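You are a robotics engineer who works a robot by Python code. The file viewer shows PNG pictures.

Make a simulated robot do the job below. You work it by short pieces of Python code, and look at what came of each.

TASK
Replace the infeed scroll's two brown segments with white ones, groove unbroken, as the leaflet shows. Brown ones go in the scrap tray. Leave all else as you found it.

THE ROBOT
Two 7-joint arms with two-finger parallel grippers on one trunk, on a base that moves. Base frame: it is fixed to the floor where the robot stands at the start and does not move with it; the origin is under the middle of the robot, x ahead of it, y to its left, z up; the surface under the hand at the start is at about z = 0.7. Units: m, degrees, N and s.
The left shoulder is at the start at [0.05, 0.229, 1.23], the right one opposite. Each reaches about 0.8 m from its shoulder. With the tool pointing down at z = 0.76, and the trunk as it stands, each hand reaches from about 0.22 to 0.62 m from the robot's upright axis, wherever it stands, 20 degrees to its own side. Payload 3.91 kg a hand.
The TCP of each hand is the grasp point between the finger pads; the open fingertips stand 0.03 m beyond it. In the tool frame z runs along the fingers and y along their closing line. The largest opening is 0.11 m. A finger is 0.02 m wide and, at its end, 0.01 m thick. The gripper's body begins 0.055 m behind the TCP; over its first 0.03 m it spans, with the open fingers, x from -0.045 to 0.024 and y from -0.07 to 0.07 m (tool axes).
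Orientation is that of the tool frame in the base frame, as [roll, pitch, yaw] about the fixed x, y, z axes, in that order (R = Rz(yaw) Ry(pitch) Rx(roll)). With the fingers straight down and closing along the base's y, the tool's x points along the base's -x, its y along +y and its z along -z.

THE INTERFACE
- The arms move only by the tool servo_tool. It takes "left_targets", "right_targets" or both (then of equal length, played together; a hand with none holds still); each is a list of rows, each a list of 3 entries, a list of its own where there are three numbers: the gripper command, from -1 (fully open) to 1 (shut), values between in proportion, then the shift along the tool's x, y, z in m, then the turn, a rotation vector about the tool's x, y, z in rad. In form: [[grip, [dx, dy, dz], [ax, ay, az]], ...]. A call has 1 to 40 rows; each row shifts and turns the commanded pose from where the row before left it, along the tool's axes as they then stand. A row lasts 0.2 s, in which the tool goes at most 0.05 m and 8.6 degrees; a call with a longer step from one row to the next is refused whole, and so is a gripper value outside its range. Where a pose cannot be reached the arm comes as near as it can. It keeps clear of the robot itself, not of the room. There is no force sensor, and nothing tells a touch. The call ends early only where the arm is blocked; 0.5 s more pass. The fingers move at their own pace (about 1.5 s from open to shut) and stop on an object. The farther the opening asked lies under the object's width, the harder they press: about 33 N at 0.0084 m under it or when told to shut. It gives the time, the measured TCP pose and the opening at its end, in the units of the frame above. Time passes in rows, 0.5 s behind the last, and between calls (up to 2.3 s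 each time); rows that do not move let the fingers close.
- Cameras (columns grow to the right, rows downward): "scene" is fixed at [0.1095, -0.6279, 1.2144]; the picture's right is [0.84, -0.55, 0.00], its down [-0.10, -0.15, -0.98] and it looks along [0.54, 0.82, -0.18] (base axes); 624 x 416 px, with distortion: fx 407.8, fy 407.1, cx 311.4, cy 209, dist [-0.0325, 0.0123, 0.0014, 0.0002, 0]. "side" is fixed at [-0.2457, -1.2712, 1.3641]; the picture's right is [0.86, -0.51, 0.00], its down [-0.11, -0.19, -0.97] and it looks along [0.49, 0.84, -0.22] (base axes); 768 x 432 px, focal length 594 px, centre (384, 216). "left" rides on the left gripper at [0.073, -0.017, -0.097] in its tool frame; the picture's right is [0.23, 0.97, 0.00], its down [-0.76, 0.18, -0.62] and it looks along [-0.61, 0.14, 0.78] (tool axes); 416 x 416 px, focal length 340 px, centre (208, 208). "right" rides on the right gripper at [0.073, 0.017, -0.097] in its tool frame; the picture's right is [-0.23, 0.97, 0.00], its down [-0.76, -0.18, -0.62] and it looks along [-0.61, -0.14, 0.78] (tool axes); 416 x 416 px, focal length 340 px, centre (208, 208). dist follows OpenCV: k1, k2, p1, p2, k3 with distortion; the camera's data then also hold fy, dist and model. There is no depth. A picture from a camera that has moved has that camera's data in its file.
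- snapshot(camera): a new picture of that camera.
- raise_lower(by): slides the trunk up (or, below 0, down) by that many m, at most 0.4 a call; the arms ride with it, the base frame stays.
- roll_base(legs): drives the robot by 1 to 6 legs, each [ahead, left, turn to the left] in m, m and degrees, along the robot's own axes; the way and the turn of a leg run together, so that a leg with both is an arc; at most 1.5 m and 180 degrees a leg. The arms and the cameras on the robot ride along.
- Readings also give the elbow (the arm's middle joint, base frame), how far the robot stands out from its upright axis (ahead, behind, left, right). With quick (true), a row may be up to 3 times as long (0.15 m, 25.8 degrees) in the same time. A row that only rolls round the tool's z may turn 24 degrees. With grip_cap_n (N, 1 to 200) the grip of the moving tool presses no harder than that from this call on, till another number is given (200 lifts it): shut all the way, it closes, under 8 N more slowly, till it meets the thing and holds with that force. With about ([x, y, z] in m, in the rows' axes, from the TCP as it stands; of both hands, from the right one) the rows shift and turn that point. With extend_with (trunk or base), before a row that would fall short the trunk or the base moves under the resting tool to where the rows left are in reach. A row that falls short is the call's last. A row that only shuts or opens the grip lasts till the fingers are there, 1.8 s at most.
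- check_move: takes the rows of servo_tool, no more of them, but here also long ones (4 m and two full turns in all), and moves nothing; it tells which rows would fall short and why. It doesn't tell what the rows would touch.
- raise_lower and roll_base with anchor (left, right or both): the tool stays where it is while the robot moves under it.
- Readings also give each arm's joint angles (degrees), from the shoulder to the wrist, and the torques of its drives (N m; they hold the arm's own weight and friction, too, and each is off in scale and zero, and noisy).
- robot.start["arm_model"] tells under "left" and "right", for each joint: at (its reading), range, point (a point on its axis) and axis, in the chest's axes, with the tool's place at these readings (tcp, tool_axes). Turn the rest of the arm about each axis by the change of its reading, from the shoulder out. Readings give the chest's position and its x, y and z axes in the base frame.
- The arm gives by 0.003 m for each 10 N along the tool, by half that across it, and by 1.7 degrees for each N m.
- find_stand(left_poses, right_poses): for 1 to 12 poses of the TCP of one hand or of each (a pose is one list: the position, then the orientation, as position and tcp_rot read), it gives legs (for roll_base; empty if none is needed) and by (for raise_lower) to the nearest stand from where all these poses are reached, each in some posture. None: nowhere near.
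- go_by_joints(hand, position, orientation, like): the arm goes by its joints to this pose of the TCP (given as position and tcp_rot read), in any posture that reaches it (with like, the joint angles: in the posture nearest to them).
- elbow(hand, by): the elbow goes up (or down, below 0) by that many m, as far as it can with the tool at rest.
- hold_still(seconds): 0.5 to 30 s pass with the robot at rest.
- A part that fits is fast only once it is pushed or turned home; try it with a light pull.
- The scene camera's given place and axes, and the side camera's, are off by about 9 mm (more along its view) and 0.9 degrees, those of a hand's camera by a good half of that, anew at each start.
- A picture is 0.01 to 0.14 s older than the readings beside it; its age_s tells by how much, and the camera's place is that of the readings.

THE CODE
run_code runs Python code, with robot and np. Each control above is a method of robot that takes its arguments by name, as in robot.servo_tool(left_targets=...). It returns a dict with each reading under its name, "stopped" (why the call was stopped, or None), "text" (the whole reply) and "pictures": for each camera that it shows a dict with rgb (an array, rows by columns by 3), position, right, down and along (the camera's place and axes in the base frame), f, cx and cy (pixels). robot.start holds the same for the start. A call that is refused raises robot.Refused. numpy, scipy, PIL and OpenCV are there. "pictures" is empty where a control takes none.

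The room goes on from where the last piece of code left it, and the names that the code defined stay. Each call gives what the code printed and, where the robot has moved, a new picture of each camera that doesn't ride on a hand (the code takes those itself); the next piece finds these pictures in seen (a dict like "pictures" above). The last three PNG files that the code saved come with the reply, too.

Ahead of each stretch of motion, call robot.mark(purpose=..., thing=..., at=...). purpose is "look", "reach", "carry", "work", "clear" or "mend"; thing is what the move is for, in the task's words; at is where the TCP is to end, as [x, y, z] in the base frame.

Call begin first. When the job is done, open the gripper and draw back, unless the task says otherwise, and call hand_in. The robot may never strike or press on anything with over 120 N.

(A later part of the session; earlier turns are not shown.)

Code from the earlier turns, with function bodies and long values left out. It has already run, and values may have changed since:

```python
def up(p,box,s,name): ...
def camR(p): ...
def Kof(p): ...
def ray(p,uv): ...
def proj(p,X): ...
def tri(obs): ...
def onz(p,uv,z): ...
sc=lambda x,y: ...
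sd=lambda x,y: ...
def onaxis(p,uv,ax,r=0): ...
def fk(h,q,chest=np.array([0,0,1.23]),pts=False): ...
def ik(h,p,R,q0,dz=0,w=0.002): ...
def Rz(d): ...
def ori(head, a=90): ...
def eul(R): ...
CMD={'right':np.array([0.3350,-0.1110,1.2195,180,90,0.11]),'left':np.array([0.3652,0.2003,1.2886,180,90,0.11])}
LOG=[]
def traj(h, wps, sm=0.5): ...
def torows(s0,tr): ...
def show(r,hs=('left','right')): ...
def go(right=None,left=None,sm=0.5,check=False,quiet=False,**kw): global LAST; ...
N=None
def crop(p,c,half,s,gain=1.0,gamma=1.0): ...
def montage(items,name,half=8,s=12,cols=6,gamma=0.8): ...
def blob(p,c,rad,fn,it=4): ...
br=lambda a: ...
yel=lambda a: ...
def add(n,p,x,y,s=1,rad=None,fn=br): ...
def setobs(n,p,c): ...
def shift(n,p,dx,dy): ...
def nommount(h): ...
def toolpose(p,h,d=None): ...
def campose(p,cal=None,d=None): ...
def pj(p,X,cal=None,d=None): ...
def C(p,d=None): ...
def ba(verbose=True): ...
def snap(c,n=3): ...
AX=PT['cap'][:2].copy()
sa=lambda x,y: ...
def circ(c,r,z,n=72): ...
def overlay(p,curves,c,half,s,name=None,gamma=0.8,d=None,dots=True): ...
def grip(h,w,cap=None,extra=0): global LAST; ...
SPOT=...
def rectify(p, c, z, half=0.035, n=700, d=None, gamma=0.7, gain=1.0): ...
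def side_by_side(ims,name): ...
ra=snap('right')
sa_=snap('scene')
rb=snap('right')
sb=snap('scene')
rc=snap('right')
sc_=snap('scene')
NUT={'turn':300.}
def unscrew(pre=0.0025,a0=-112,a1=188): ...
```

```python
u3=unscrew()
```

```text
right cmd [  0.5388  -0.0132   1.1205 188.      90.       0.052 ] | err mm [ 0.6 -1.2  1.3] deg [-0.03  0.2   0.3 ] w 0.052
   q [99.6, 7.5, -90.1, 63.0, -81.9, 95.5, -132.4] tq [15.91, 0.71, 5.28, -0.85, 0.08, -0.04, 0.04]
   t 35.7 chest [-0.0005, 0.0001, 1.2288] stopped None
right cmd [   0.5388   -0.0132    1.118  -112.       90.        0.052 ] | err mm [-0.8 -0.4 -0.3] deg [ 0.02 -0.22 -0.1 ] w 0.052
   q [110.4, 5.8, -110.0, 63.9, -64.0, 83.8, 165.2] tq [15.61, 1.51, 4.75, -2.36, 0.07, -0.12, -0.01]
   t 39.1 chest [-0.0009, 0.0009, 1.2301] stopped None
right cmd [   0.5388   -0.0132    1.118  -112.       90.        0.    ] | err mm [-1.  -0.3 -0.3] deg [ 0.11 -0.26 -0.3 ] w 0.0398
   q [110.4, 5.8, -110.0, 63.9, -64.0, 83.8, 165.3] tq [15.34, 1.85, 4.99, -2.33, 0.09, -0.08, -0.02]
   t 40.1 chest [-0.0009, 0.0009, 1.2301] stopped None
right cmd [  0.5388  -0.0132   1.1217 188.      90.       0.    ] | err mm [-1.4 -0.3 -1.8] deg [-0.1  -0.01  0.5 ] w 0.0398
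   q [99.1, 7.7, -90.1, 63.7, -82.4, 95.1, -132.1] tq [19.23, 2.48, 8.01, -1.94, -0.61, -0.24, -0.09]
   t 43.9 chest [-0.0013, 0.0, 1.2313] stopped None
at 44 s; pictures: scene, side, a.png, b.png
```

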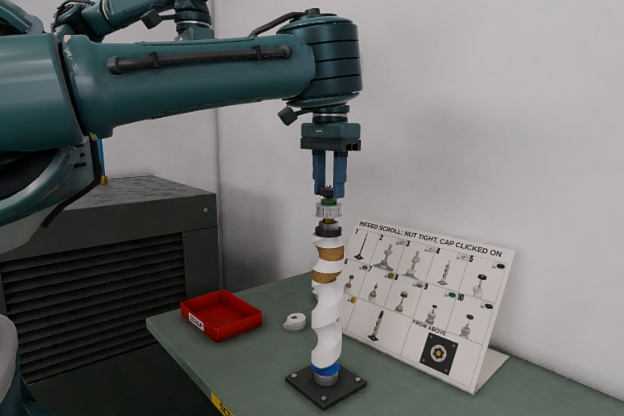

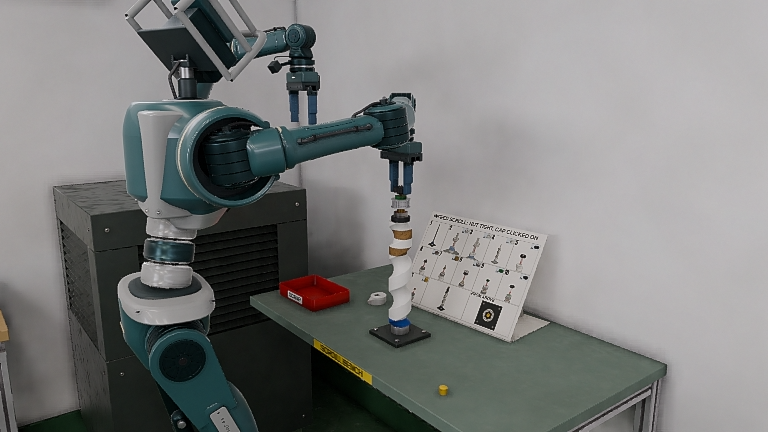

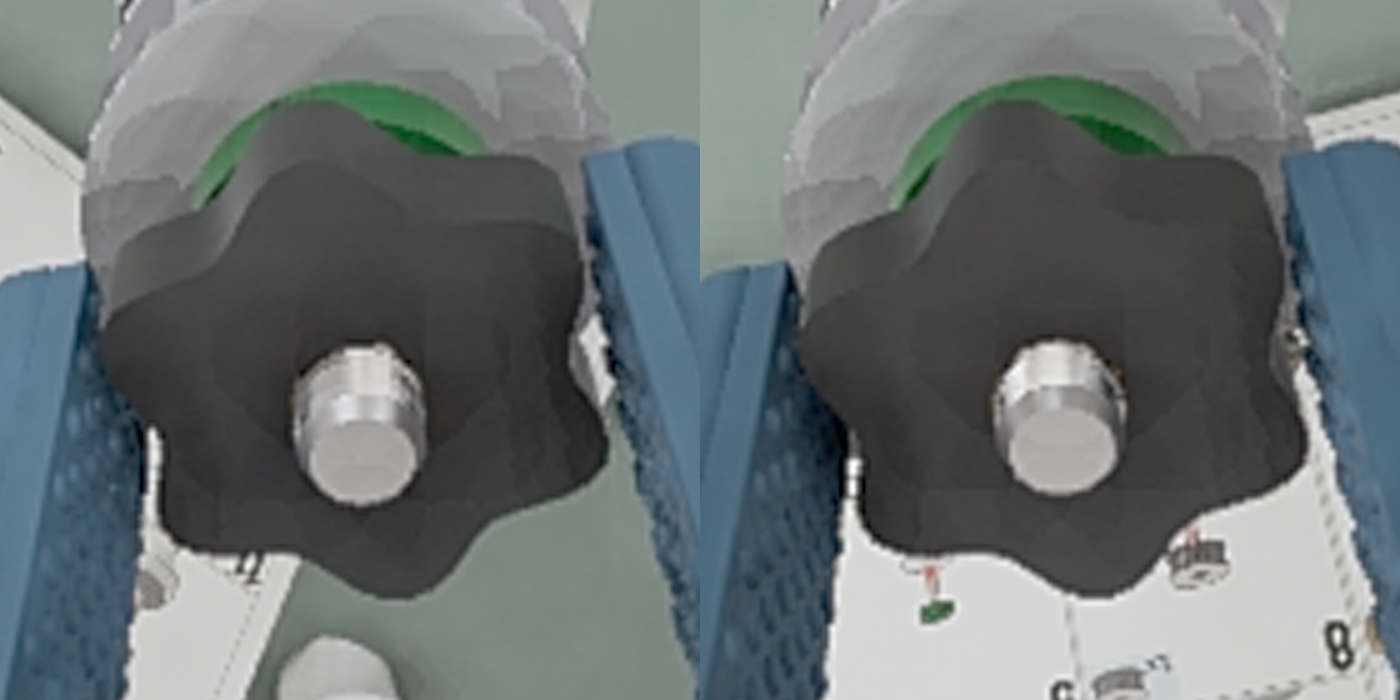

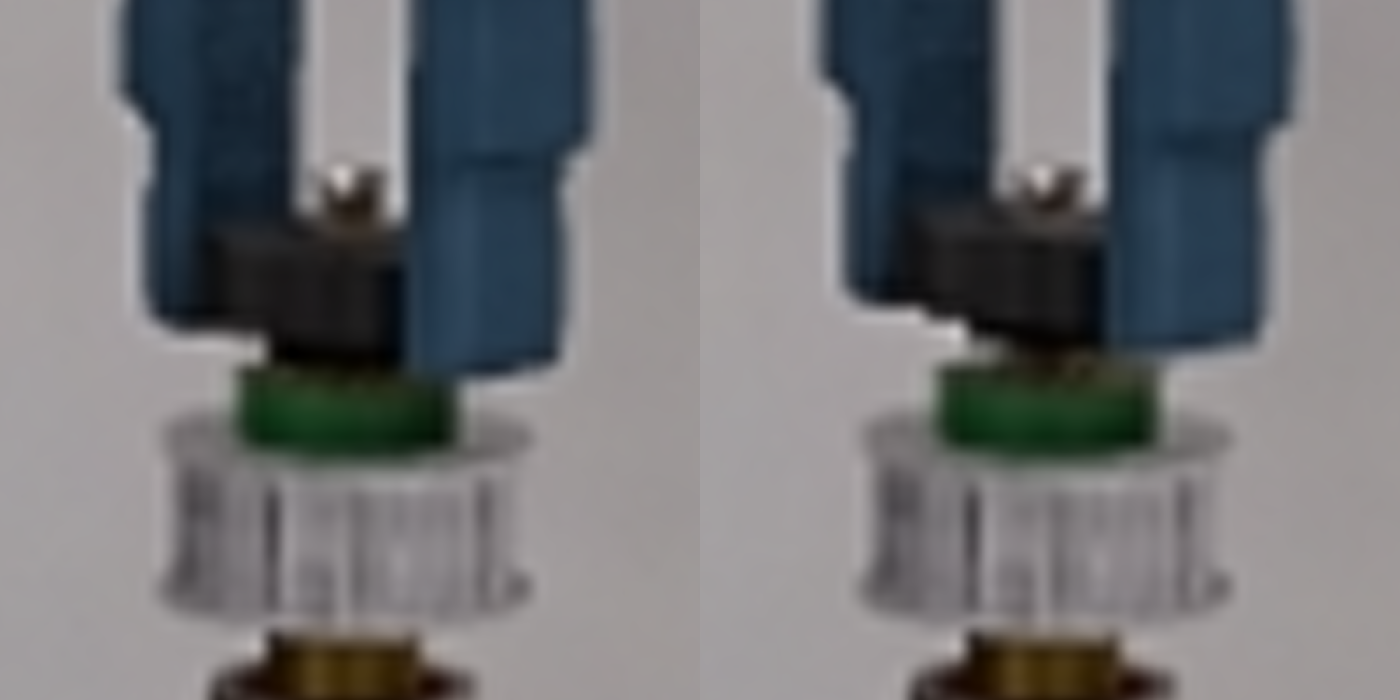

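```python
u4=unscrew()
```

```text
right cmd [  0.5388  -0.0132   1.1217 188.      90.       0.052 ] | err mm [ 0.4 -1.2  0.8] deg [-0.09 -0.11  0.1 ] w 0.0522
   q [99.4, 7.5, -89.9, 63.2, -82.3, 95.4, -132.0] tq [14.96, 0.33, 5.26, -0.46, 0.09, -0.05, -0.01]
   t 44.6 chest [-0.0014, -0.0001, 1.2314] stopped None
right cmd [   0.5388   -0.0132    1.1192 -112.       90.        0.052 ] | err mm [-1.7 -0.4  0.9] deg [ 0.06 -0.13  0.1 ] w 0.0522
   q [110.7, 5.8, -110.3, 63.8, -63.5, 83.8, 164.8] tq [15.33, 1.77, 5.12, -2.38, 0.03, -0.02, 0.04]
   t 48.1 chest [0.0005, -0.0002, 1.2295] stopped None
right cmd [   0.5388   -0.0132    1.1192 -112.       90.        0.    ] | err mm [-1.7 -0.5  0.9] deg [ 0.06 -0.13 -0.  ] w 0.0396
   q [110.7, 5.8, -110.3, 63.8, -63.5, 83.8, 164.9] tq [15.43, 1.82, 5.21, -2.23, 0.04, -0.07, -0.04]
   t 49.1 chest [0.0005, -0.0003, 1.2295] stopped None
right cmd [  0.5388  -0.0132   1.123  188.      90.       0.    ] | err mm [-0.2  1.1 -1.9] deg [-0.01  0.1   0.4 ] w 0.0396
   q [99.9, 7.6, -90.5, 63.5, -81.6, 95.2, -132.1] tq [18.92, 2.22, 7.37, -2.08, -0.61, -0.05, -0.1]
   t 52.9 chest [-0.0005, 0.0008, 1.2295] stopped None
at 53 s; pictures: scene, side, a.png, b.png
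```

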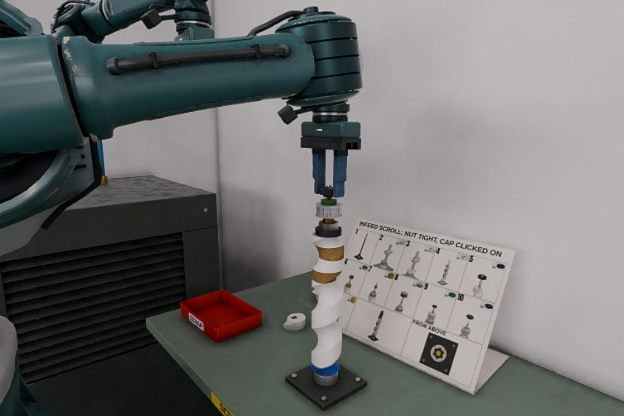

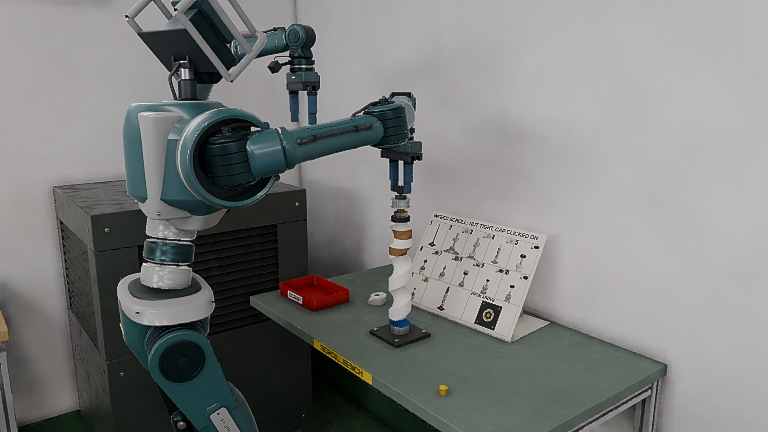

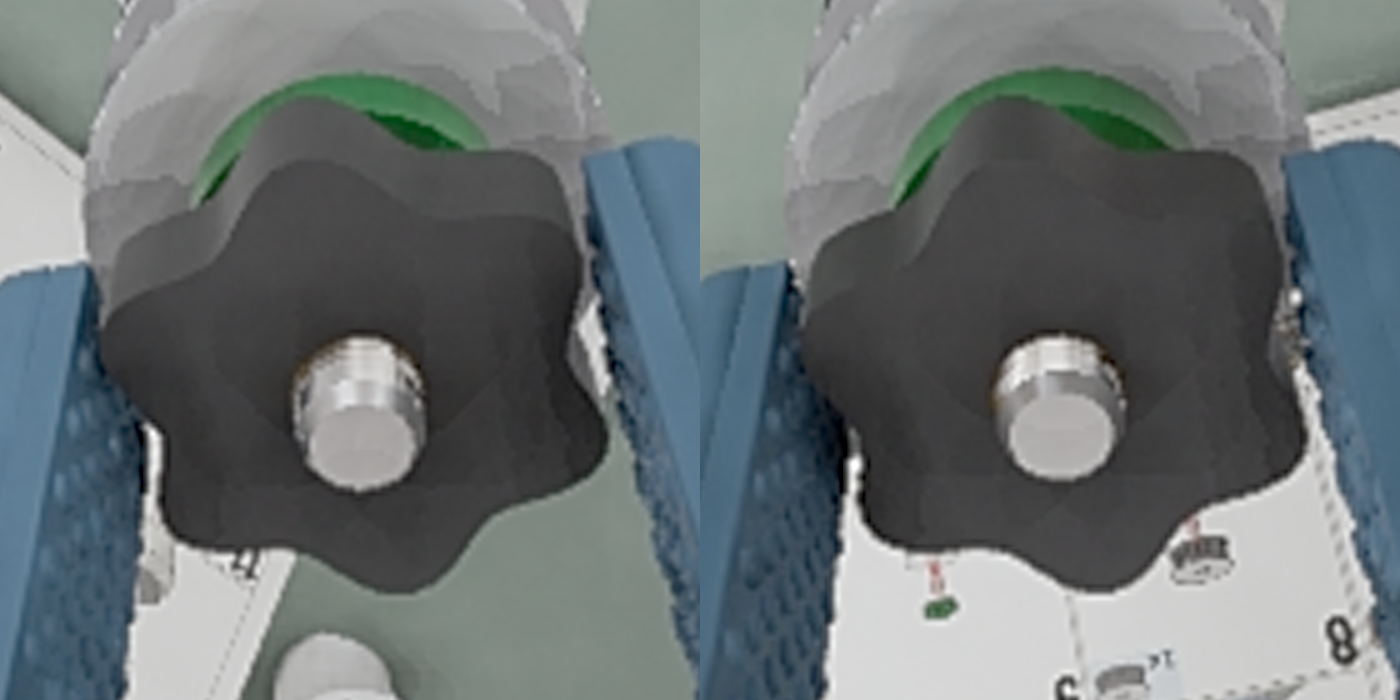

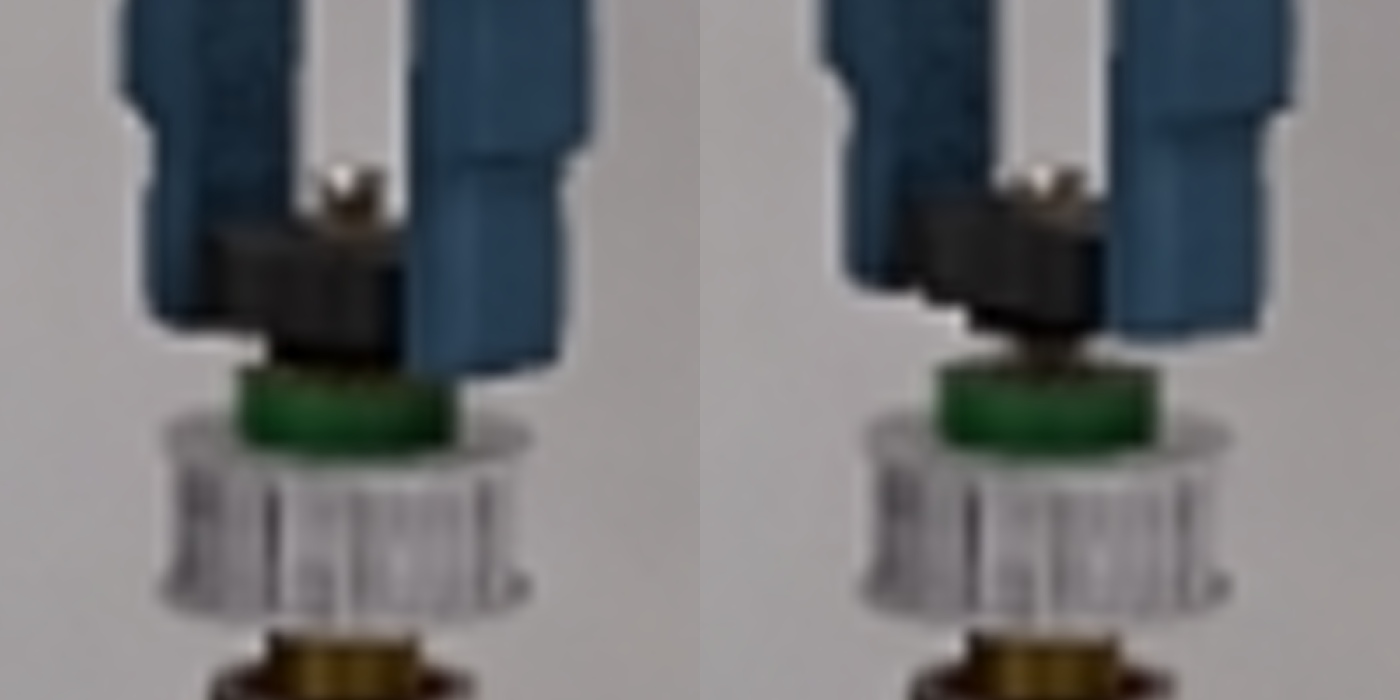

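```python
UU=[]
for k in range(3):
    UU.append(unscrew())
    tq=LAST['right_joint torques']; print('== turn',NUT['turn'],'j1',tq[0],'j3',tq[2])
    if tq[0]<18.0 or tq[2]<6.8: break
```

```text
right cmd [  0.5388  -0.0132   1.123  188.      90.       0.052 ] | err mm [-0.  -0.2  1.6] deg [-0.08 -0.11  0.2 ] w 0.0519
   q [100.1, 7.6, -90.3, 63.3, -81.5, 95.4, -132.1] tq [16.32, 1.41, 5.56, -0.4, 0.04, -0.08, -0.02]
   t 53.5 chest [-0.0006, 0.0007, 1.2296] stopped None
right cmd [   0.5388   -0.0132    1.1205 -112.       90.        0.052 ] | err mm [-0.   1.4  1.2] deg [-0.17 -0.15  0.  ] w 0.0519
   q [109.9, 5.8, -108.9, 63.6, -65.0, 84.7, 165.3] tq [15.76, 1.27, 4.9, -2.37, 0.12, -0.1, -0.04]
   t 56.9 chest [0.0005, -0.0001, 1.232] stopped None
right cmd [   0.5388   -0.0132    1.1205 -112.       90.        0.    ] | err mm [-0.1  1.5  1.3] deg [-0.17 -0.15  0.  ] w 0.0399
   q [109.9, 5.8, -108.9, 63.6, -65.0, 84.7, 165.3] tq [15.2, 1.93, 5.19, -2.02, 0.01, -0.02, -0.04]
   t 57.9 chest [0.0005, -0.0001, 1.232] stopped None
right cmd [  0.5388  -0.0132   1.1242 188.      90.       0.    ] | err mm [-1.3 -0.5  2.8] deg [ 0.1   0.01 -0.  ] w 0.0399
   q [99.9, 7.6, -89.7, 63.2, -81.9, 95.7, -131.9] tq [16.11, 1.1, 5.84, -0.88, 0.08, -0.08, -0.02]
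   t 61.8 chest [0.0006, 0.0001, 1.2305] stopped None
== turn 1500.0 j1 16.11 j3 5.84
at 62 s; pictures: scene, side, a.png, b.png
```

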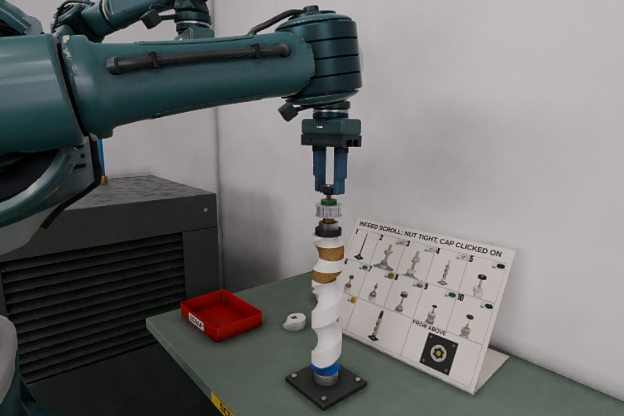

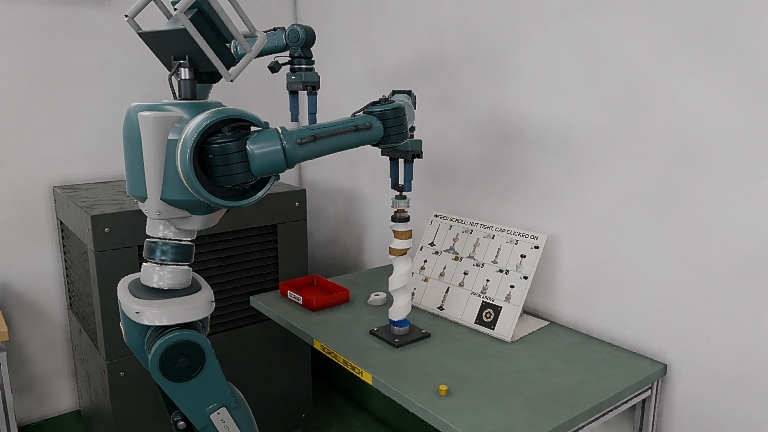

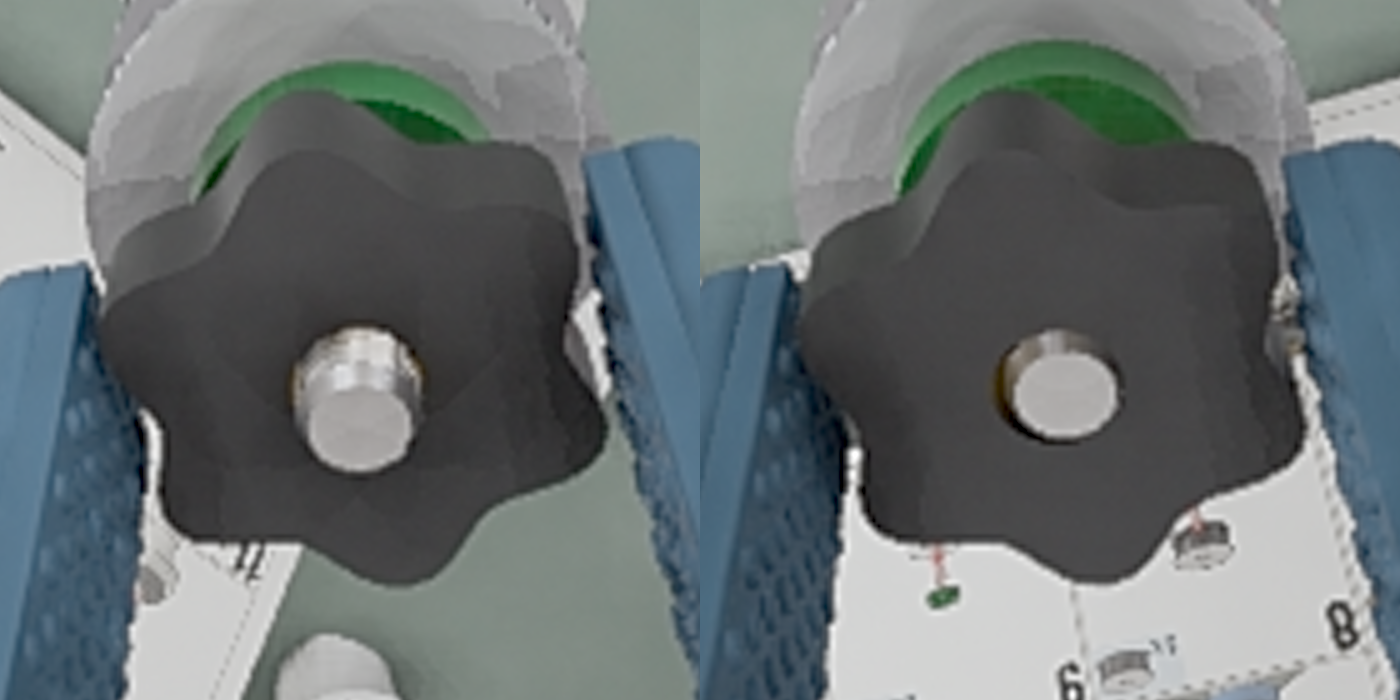

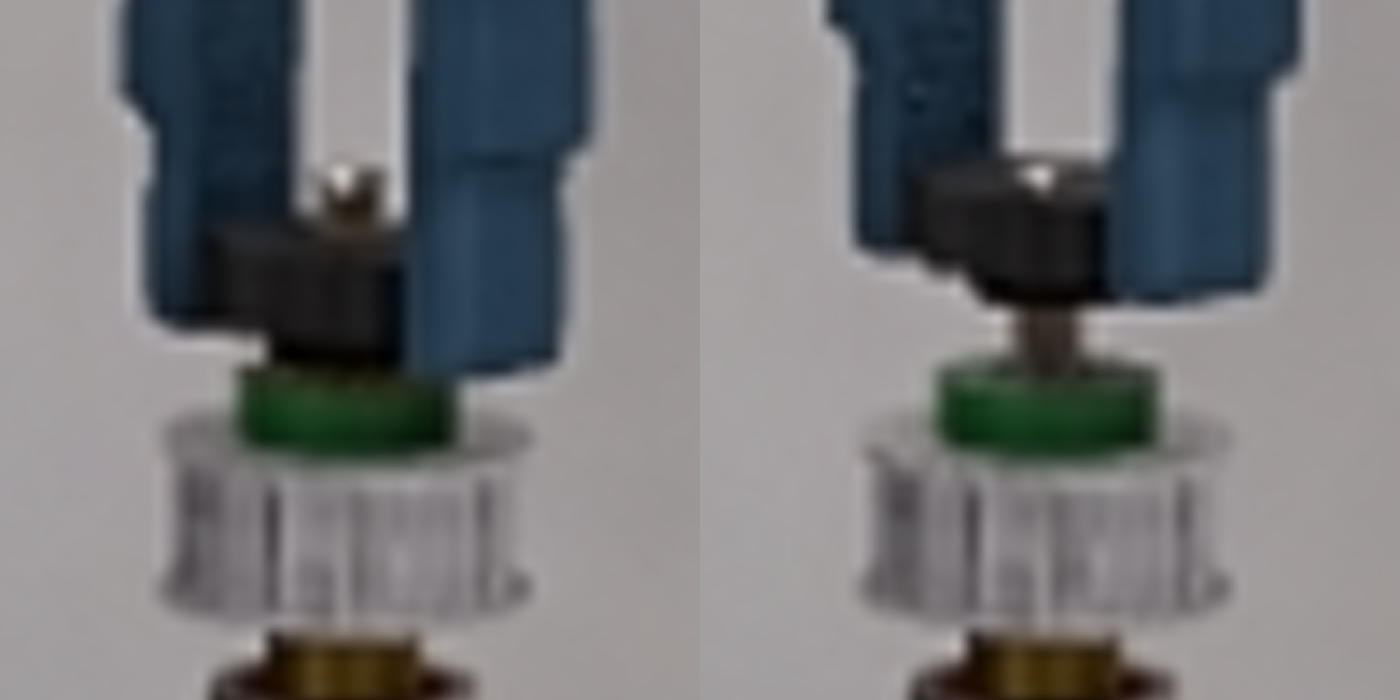

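```python
def est(h,p=None):
    # pose offsets (mm) against my command: TCP reading, joint model, camera reading
    r=LAST; s=CMD[h]; out=[np.array(r[h+'_position'])-s[:3]]
    return np.round(np.array(out)*1e3,1)
def fkerr(h,r=None,s=None,dz=0):
    r=r or LAST; s=CMD[h] if s is None else s
    p,R=fk(h,r[h+'_joint angles'],np.array([0,0,1.23+dz])); return np.round((p-s[:3])*1e3,1)
for c,r in LOG[2:]: print(c['right'][2:4],fkerr('right',r,c['right']),np.round((np.array(r['right_position'])-c['right'][:3])*1e3,1),r['trunk travel left (down, up)'],r['chest position'])
robot.mark(purpose='carry',thing='star nut',at=[*SPOT['nut'],0.7353])
r=go(right=[([N,N,1.16,N,N,N],0.05)],sm=0.4)
print(fkerr('right'))
rn=snap('right'); sn=snap('scene')
def fingers(p,h):
    t,R=toolpose(p,h); w=p['read'][h+'_grip_width']; out=[]
    for sg in(-1,1):
        cs=np.array([[0.0096,sg*(w/2+0.0004),0.0],[0.0096,sg*(w/2+0.0004),0.03],[-0.0096,sg*(w/2+0.0004),0.03],[-0.0096,sg*(w/2+0.0004),0.0]])
        out.append(np.vstack([np.linspace(a,b,10) for a,b in zip(cs[:-1],cs[1:])])@R.T+t)
    return out
cv=[circ(AX,0.015,1.0812),circ(AX,0.015,1.073),circ(AX,0.025,1.073),circ(AX,0.0042,1.110,24)]
side_by_side([overlay(rn,cv,(218,150),80,4.5),overlay(sn,fingers(sn,'right')+cv,(329,185),36,10)],'a.png')
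```

```text
[ 1.1305 90.    ] [-0.6 -0.1  0.5] [-0.6  0.2  0.9] [-0.45, 0.053] [0.0007, -0.0001, 1.2299]
[ 1.1305 90.    ] [-0.7 -0.4  0.1] [-0.8  0.1  0.9] [-0.45, 0.053] [0.0006, -0.0001, 1.2299]
[ 1.165 90.   ] [-1.2  0.5 -2.6] [-0.9 -0.6  0.1] [-0.45, 0.053] [0.0004, -0.0006, 1.2315]
[  0.738 -10.   ] [-0.3 -0.7 -0.1] [-0.8 -0.7  1.1] [-0.45, 0.053] [-0.0014, -0.0002, 1.2305]
[  0.732 -10.   ] [-0.5 -0.  -0.6] [-1.5 -0.7  1.2] [-0.45, 0.053] [-0.0014, -0.0001, 1.2305]
[  0.732 -10.   ] [-0.3  0.4 -0.7] [-1.6 -0.6  1. ] [-0.45, 0.053] [-0.0014, -0.0001, 1.2305]
[   1.165 -112.   ] [-0.5  0.   1.5] [-0.5 -0.1  0.4] [-0.45, 0.053] [-0.0007, 0.0004, 1.2295]
[   1.1155 -112.    ] [ 0.1 -0.2  0.8] [-1.2  0.1 -0.6] [-0.45, 0.053] [-0.0007, 0.0003, 1.2295]
[   1.1155 -112.    ] [-0.6  0.2  0.5] [-0.8  0.2  0.3] [-0.45, 0.053] [-0.0007, 0.0003, 1.2295]
[  1.116 -52.   ] [-0.7  0.7 -2.8] [-0.5  0.2  0.1] [-0.45, 0.053] [-0.0001, 0.0013, 1.232]
[  1.1175 188.    ] [-1.   0.2 -3.4] [-1.1 -0.4 -0.9] [-0.45, 0.053] [0.0, 0.0013, 1.232]
[  1.1175 188.    ] [ 0.3 -0.6 -1.8] [ 1.  -1.7 -0.6] [-0.45, 0.053] [0.0001, 0.0012, 1.232]
[   1.1167 -112.    ] [-0.6 -0.4 -0.4] [-0.3 -0.4 -0.2] [-0.45, 0.053] [-0.0001, 0.0013, 1.229]
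[   1.1167 -112.    ] [-1.2  0.3 -0.2] [-0.5 -0.2 -0.1] [-0.45, 0.053] [-0.0001, 0.0013, 1.229]
[  1.1205 188.    ] [-1.2  0.3 -0.7] [-1.3 -0.1 -2.3] [-0.45, 0.053] [-0.0003, 0.0003, 1.2287]
[  1.1205 188.    ] [-0.1 -0.6  1.8] [ 0.6 -1.2  1.3] [-0.45, 0.053] [-0.0005, 0.0001, 1.2288]
[   1.118 -112.   ] [-1.   0.3  0.8] [-0.8 -0.4 -0.3] [-0.45, 0.053] [-0.0009, 0.0009, 1.2301]
[   1.118 -112.   ] [-1.   0.3  0.8] [-1.  -0.3 -0.3] [-0.45, 0.053] [-0.0009, 0.0009, 1.2301]
[  1.1217 188.    ] [-1.  -0.1 -4.1] [-1.4 -0.3 -1.8] [-0.45, 0.053] [-0.0013, 0.0, 1.2313]
[  1.1217 188.    ] [-0.   0.1 -0.3] [ 0.4 -1.2  0.8] [-0.45, 0.053] [-0.0014, -0.0001, 1.2314]
[   1.1192 -112.    ] [-0.9 -0.3  1. ] [-1.7 -0.4  0.9] [-0.45, 0.053] [0.0005, -0.0002, 1.2295]
[   1.1192 -112.    ] [-0.9 -0.3  1. ] [-1.7 -0.5  0.9] [-0.45, 0.053] [0.0005, -0.0003, 1.2295]
[  1.123 188.   ] [-1.3  0.  -0.4] [-0.2  1.1 -1.9] [-0.45, 0.053] [-0.0005, 0.0008, 1.2295]
[  1.123 188.   ] [-0.8 -0.2  2.4] [-0.  -0.2  1.6] [-0.45, 0.053] [-0.0006, 0.0007, 1.2296]
[   1.1205 -112.    ] [-0.9  0.6 -0.4] [-0.   1.4  1.2] [-0.45, 0.053] [0.0005, -0.0001, 1.232]
[   1.1205 -112.    ] [-0.9  0.6 -0.4] [-0.1  1.5  1.3] [-0.45, 0.053] [0.0005, -0.0001, 1.232]
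[  1.1242 188.    ] [-0.5 -0.1  2.4] [-1.3 -0.5  2.8] [-0.45, 0.053] [0.0006, 0.0001, 1.2305]
right cmd [  0.5388  -0.0132   1.16   188.      90.       0.    ] | err mm [-0.2  0.1  1.5] deg [ 0.1   0.01 -0.  ] w 0.0399
   q [103.0, 6.5, -88.1, 60.4, -80.3, 99.2, -133.1] tq [16.17, 0.7, 5.6, -0.92, 0.07, 0.01, -0.02]
   t 63.3 chest [0.0006, 0.0001, 1.2305] stopped None
[-0.6 -0.2  1.9]
at 63 s; pictures: scene, side, a.png
```

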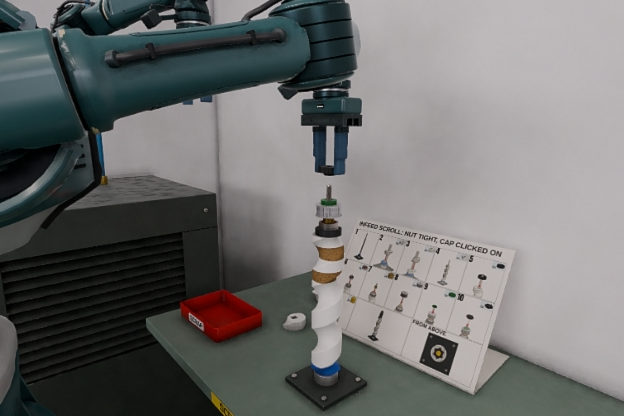

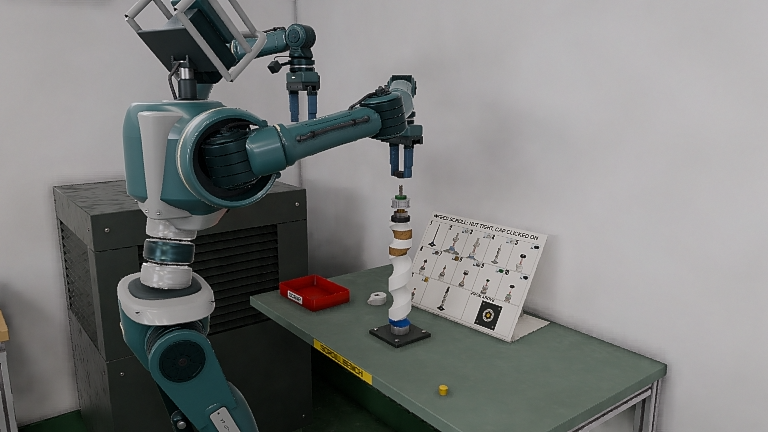

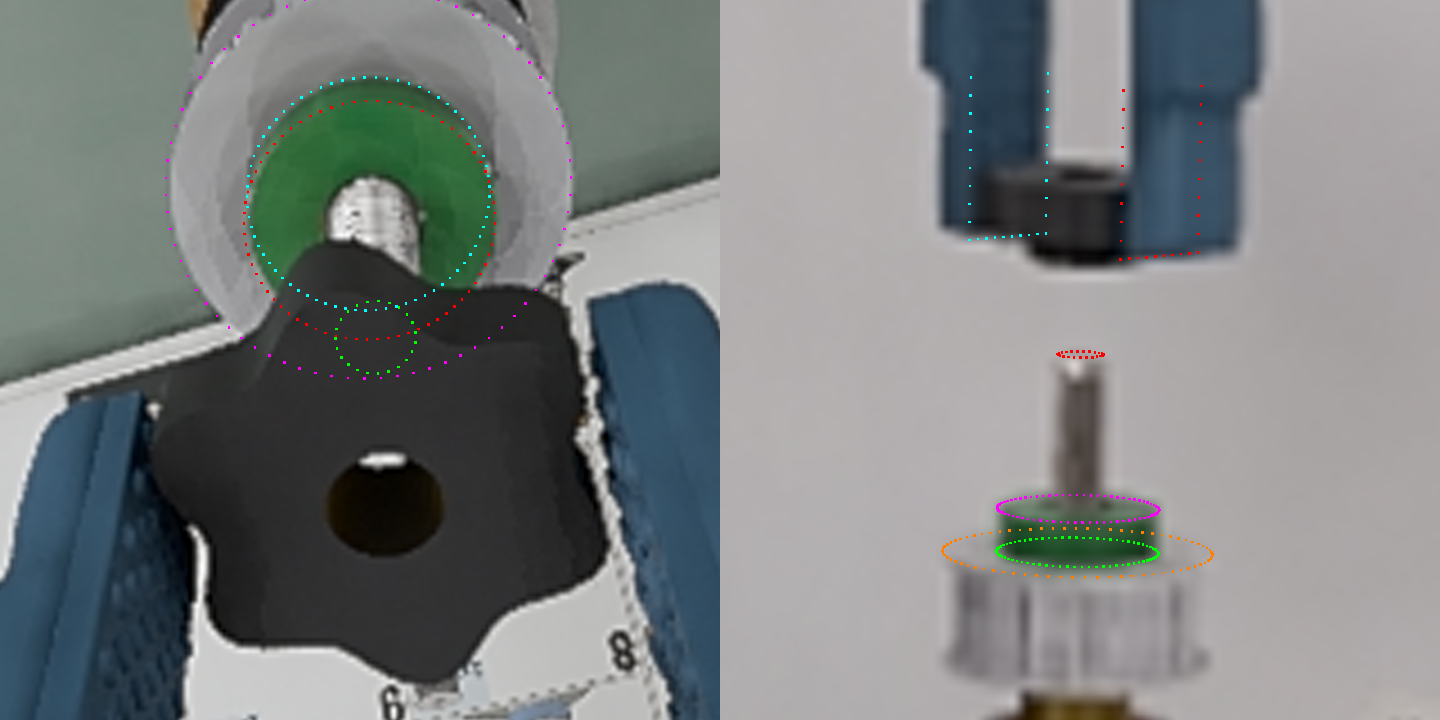

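```python
x,y=SPOT['nut']
wp=[([0.535,-0.14,1.14,165,N,N],0.22),([x,y,0.80,90,N,N],0.24),([N,N,0.742,N,N,N],0.12),([N,N,0.7325,N,N,N],0.025)]
rr=go(right=wp,check=True)
if 'every row' in rr['text']:
    r=go(right=wp)
    n1=snap('right'); dn=snap('side')
    c=pj(dn,[x,y,0.72])[0]
    side_by_side([crop(n1,(218,170),90,4,gamma=0.6),overlay(dn,[circ((x,y),0.011,0.699)],c,30,12)],'a.png')
```

```text
20 rows; every row is in reach
right cmd [ 0.545  -0.32    0.7325 90.     90.      0.    ] | err mm [-0.7  0.9  0.8] deg [-0.1  0.2  0.4] w 0.0399
   q [61.1, 27.6, -98.6, 38.5, -89.5, 56.6, -77.4] tq [14.27, 2.15, 3.23, -0.18, -0.01, -0.14, -0.03]
   t 67.6 chest [0.0006, 0.0001, 1.2304] stopped None
at 68 s; pictures: scene, side, a.png
```

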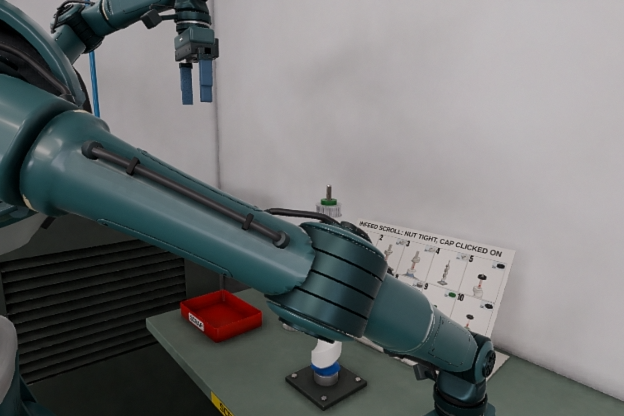

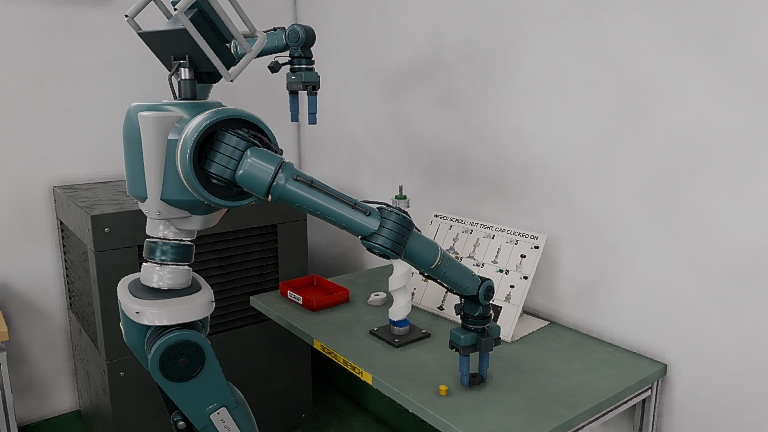

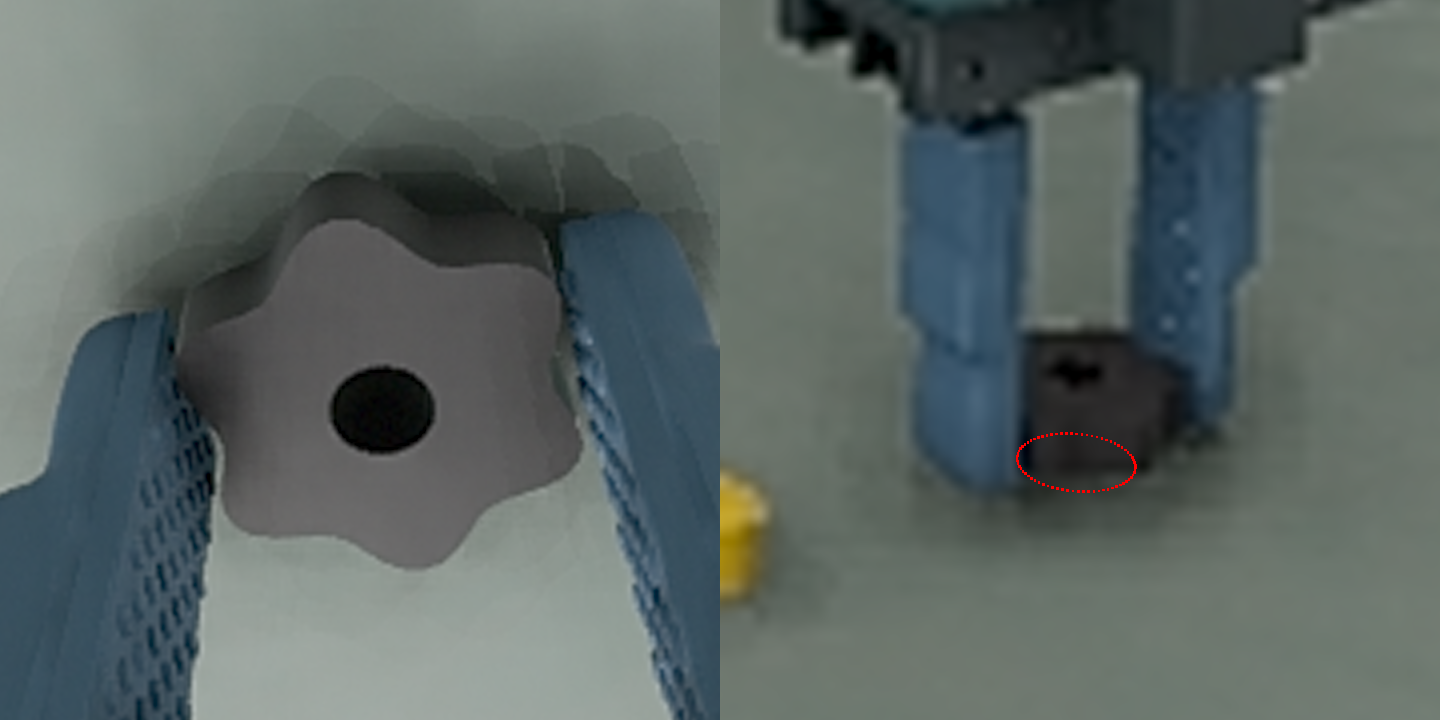

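```python
robot.mark(purpose='clear',thing='star nut',at=[x,y,0.7325])
grip('right',0.056)
n2=snap('right')
side_by_side([crop(n1,(222,175),60,6,gamma=0.6),crop(n2,(222,175),60,6,gamma=0.6)],'a.png')
def toshaft(z,hd,w,zover=1.16):
    return [([N,N,0.80,N,N,w],0.15),([0.53,-0.14,1.145,hd,N,w],0.24),([AX[0],AX[1],zover,N,N,N],0.22),([N,N,zover-0.012,N,N,N],0.05),([N,N,z,N,N,N],0.09)]
wp=toshaft(1.1050,90,0.048)
print(traj('right',wp)[-12:])
rr=go(right=wp,check=True)
```

```text
right cmd [ 0.545  -0.32    0.7325 90.     90.      0.056 ] | err mm [-0.7  0.9  0.7] deg [-0.1  0.2  0.4] w 0.0556
   q [61.1, 27.6, -98.6, 38.5, -89.5, 56.6, -77.5] tq [14.54, 2.47, 3.44, 0.1, 0.03, -0.08, -0.03]
   t 68.1 chest [0.0006, 0.0001, 1.2304] stopped None
[[ 0.5354 -0.2044  1.0216 90.     90.      0.048 ]
 [ 0.5336 -0.1829  1.0628 90.     90.      0.048 ]
 [ 0.5319 -0.1609  1.1031 90.     90.      0.048 ]
 [ 0.5316 -0.1329  1.1328 90.     90.      0.048 ]
 [ 0.5331 -0.0972  1.1492 90.     90.      0.048 ]
 [ 0.5358 -0.0565  1.1547 90.     90.      0.048 ]
 [ 0.5378 -0.0275  1.155  90.     90.      0.048 ]
 [ 0.5388 -0.0142  1.1482 90.     90.      0.048 ]
 [ 0.5388 -0.0132  1.1343 90.     90.      0.048 ]
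 [ 0.5388 -0.0132  1.1187 90.     90.      0.048 ]
 [ 0.5388 -0.0132  1.1086 90.     90.      0.048 ]
 [ 0.5388 -0.0132  1.105  90.     90.      0.048 ]]
20 rows; every row is in reach
at 68 s; pictures: scene, side, a.png
```

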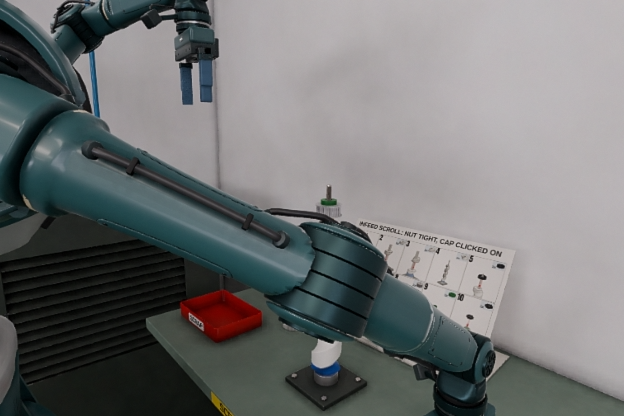

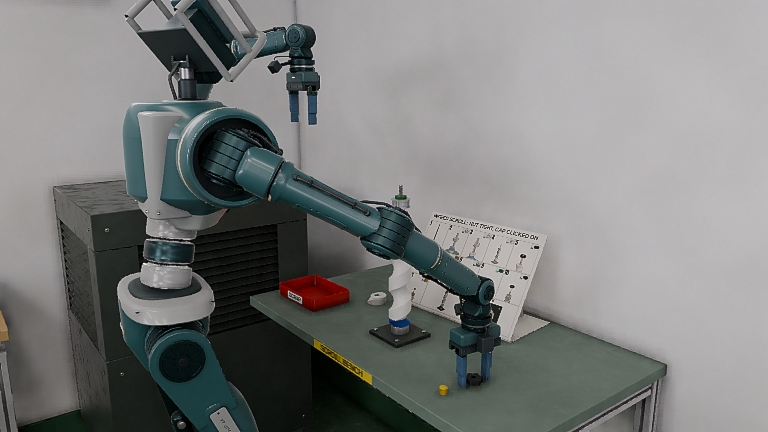

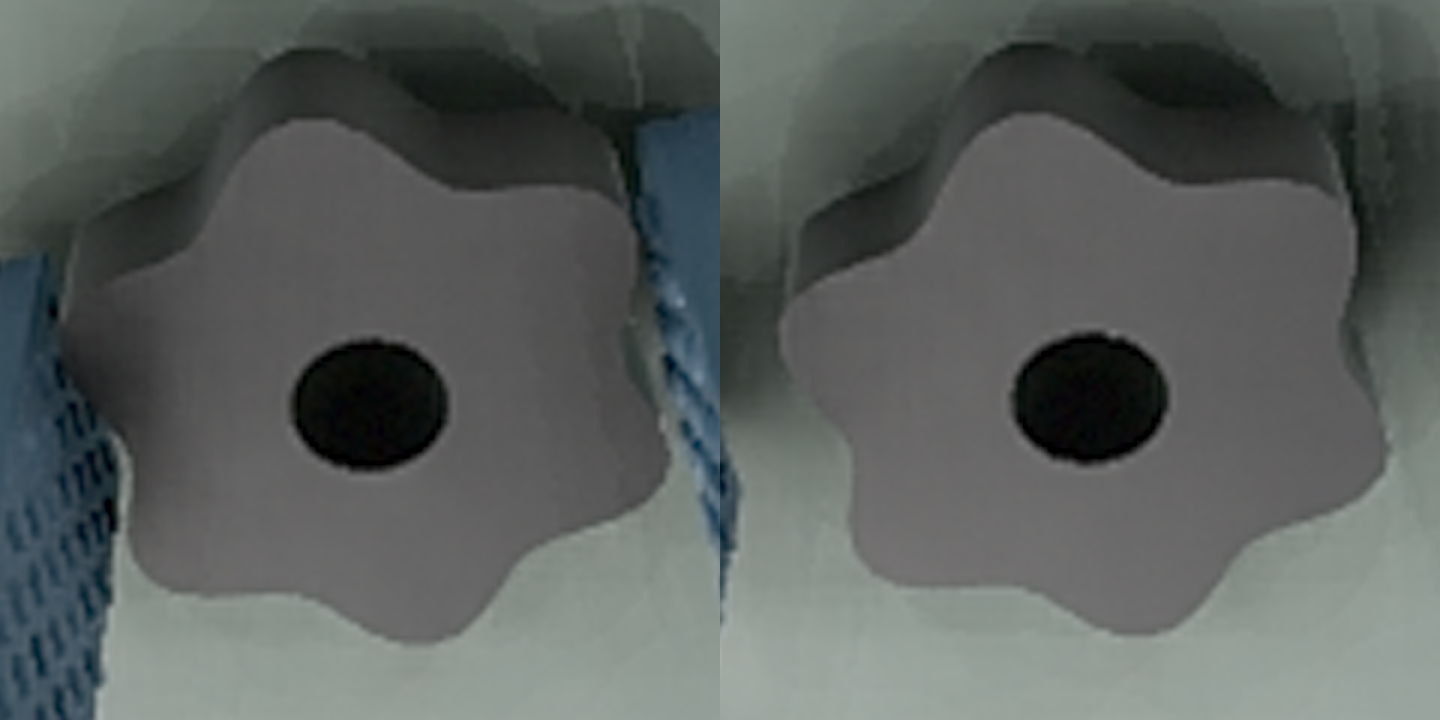

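```python
TZ=0.6987
robot.mark(purpose='reach',thing='green washer',at=[AX[0],AX[1],1.1045])
r=go(right=toshaft(1.1045,90,0.048))
g1=snap('right'); gs=snap('scene')
cv=[circ(AX,0.015,1.0815),circ(AX,0.015,1.073),circ(AX,0.025,1.073),circ(AX,0.0042,1.110,24)]
side_by_side([overlay(g1,cv,(218,185),80,4.5),overlay(gs,fingers(gs,'right')+cv,(329,200),30,12)],'a.png')
```

```text
right cmd [ 0.5388 -0.0132  1.1045 90.     90.      0.048 ] | err mm [0.5 0.  0.3] deg [-0.2 -0.1  0.3] w 0.0485
   q [98.3, 7.9, -91.7, 64.4, -82.4, 93.2, -33.7] tq [15.5, 1.5, 5.41, -0.43, -0.01, -0.11, 0.02]
   t 72.5 chest [0.0017, 0.0003, 1.2329] stopped None
at 73 s; pictures: scene, side, a.png
```

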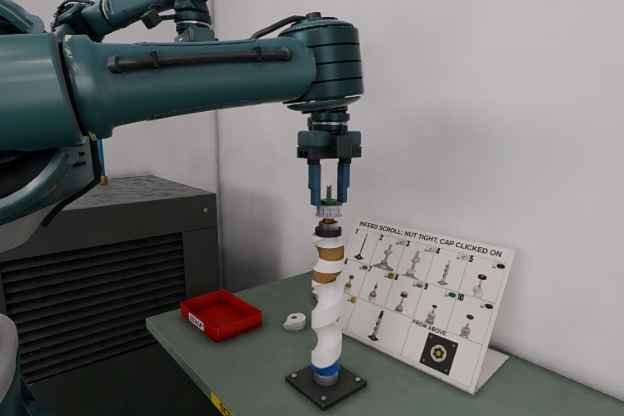

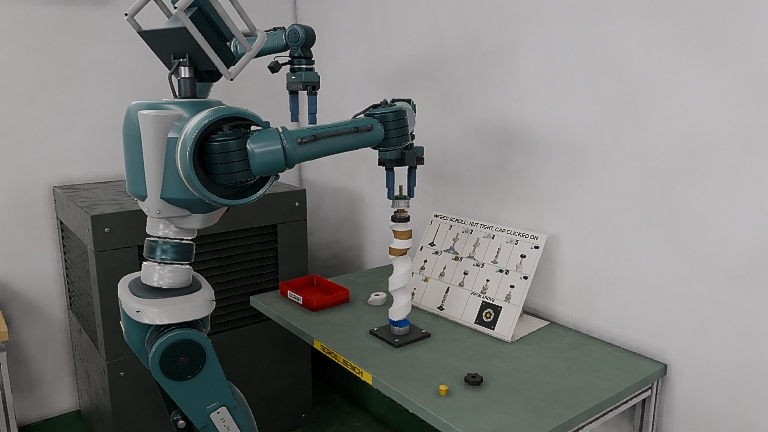

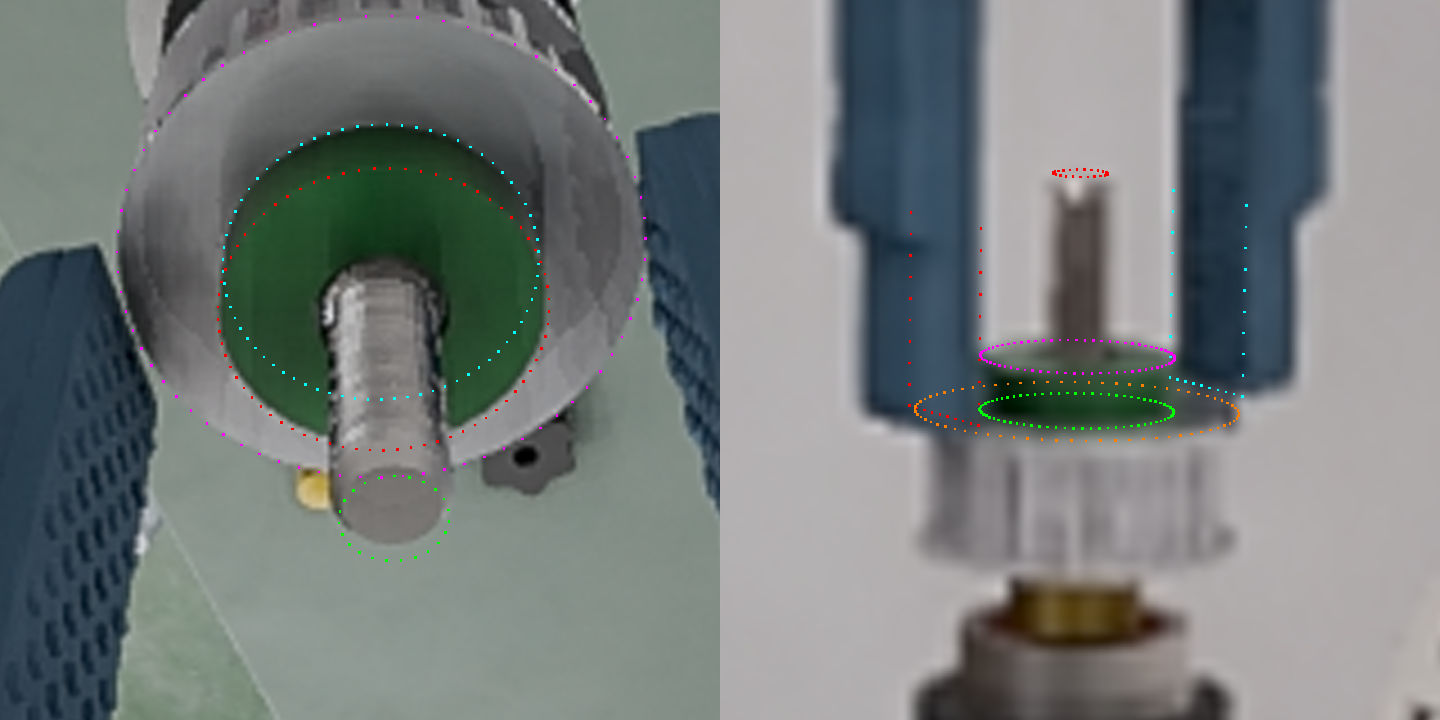

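```python
TIP=1.1085
HELD={}
def takeoff(name,zbot,thing,hd=90):
    off=CMD['right'][2]-zbot; x,y=SPOT[name]; zt=TZ+off
    robot.mark(purpose='carry',thing=thing,at=[x,y,zt])
    grip('right',0.0)
    a=snap('right'); HELD[name]={'on':a,'off':off}
    zc=TIP+off+0.03
    wp=[([N,N,zc,N,N,N],0.07),([0.5*(x+AX[0]),-0.14,zc-0.01,hd,N,N],0.22),([x,y,0.80,hd,N,N],0.24),([N,N,zt+0.009,N,N,N],0.12),([N,N,zt,N,N,N],0.025)]
    rr=go(right=wp,check=True); assert 'every row' in rr['text']
    go(right=wp)
    b=snap('right'); HELD[name]['down']=b
    side_by_side([crop(a,(222,180),80,4.5,gamma=0.7),crop(b,(222,180),80,4.5,gamma=0.7)],'a.png')
takeoff('green',1.073,'green washer')
```

```text
right cmd [ 0.5388 -0.0132  1.1045 90.     90.      0.    ] | err mm [-0.6 -0.2  1.4] deg [-0.2 -0.1  0.3] w 0.0288
   q [98.4, 7.9, -91.7, 64.4, -82.3, 93.3, -33.7] tq [15.78, 1.23, 5.78, -0.48, 0.03, -0.11, -0.07]
   t 73.3 chest [0.0017, 0.0003, 1.2329] stopped None
23 rows; every row is in reach
right cmd [ 0.46   -0.26    0.7302 90.     90.      0.    ] | err mm [ 0.4 -2.   1.5] deg [-0.3 -0.1  0.3] w 0.0288
   q [63.0, 38.3, -107.0, 73.1, -103.8, 52.5, -47.5] tq [11.98, 2.12, 4.81, 0.63, 0.09, -0.16, -0.07]
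   t 78.2 chest [-0.0002, -0.0, 1.2302] stopped None
at 78 s; pictures: scene, side, a.png
```

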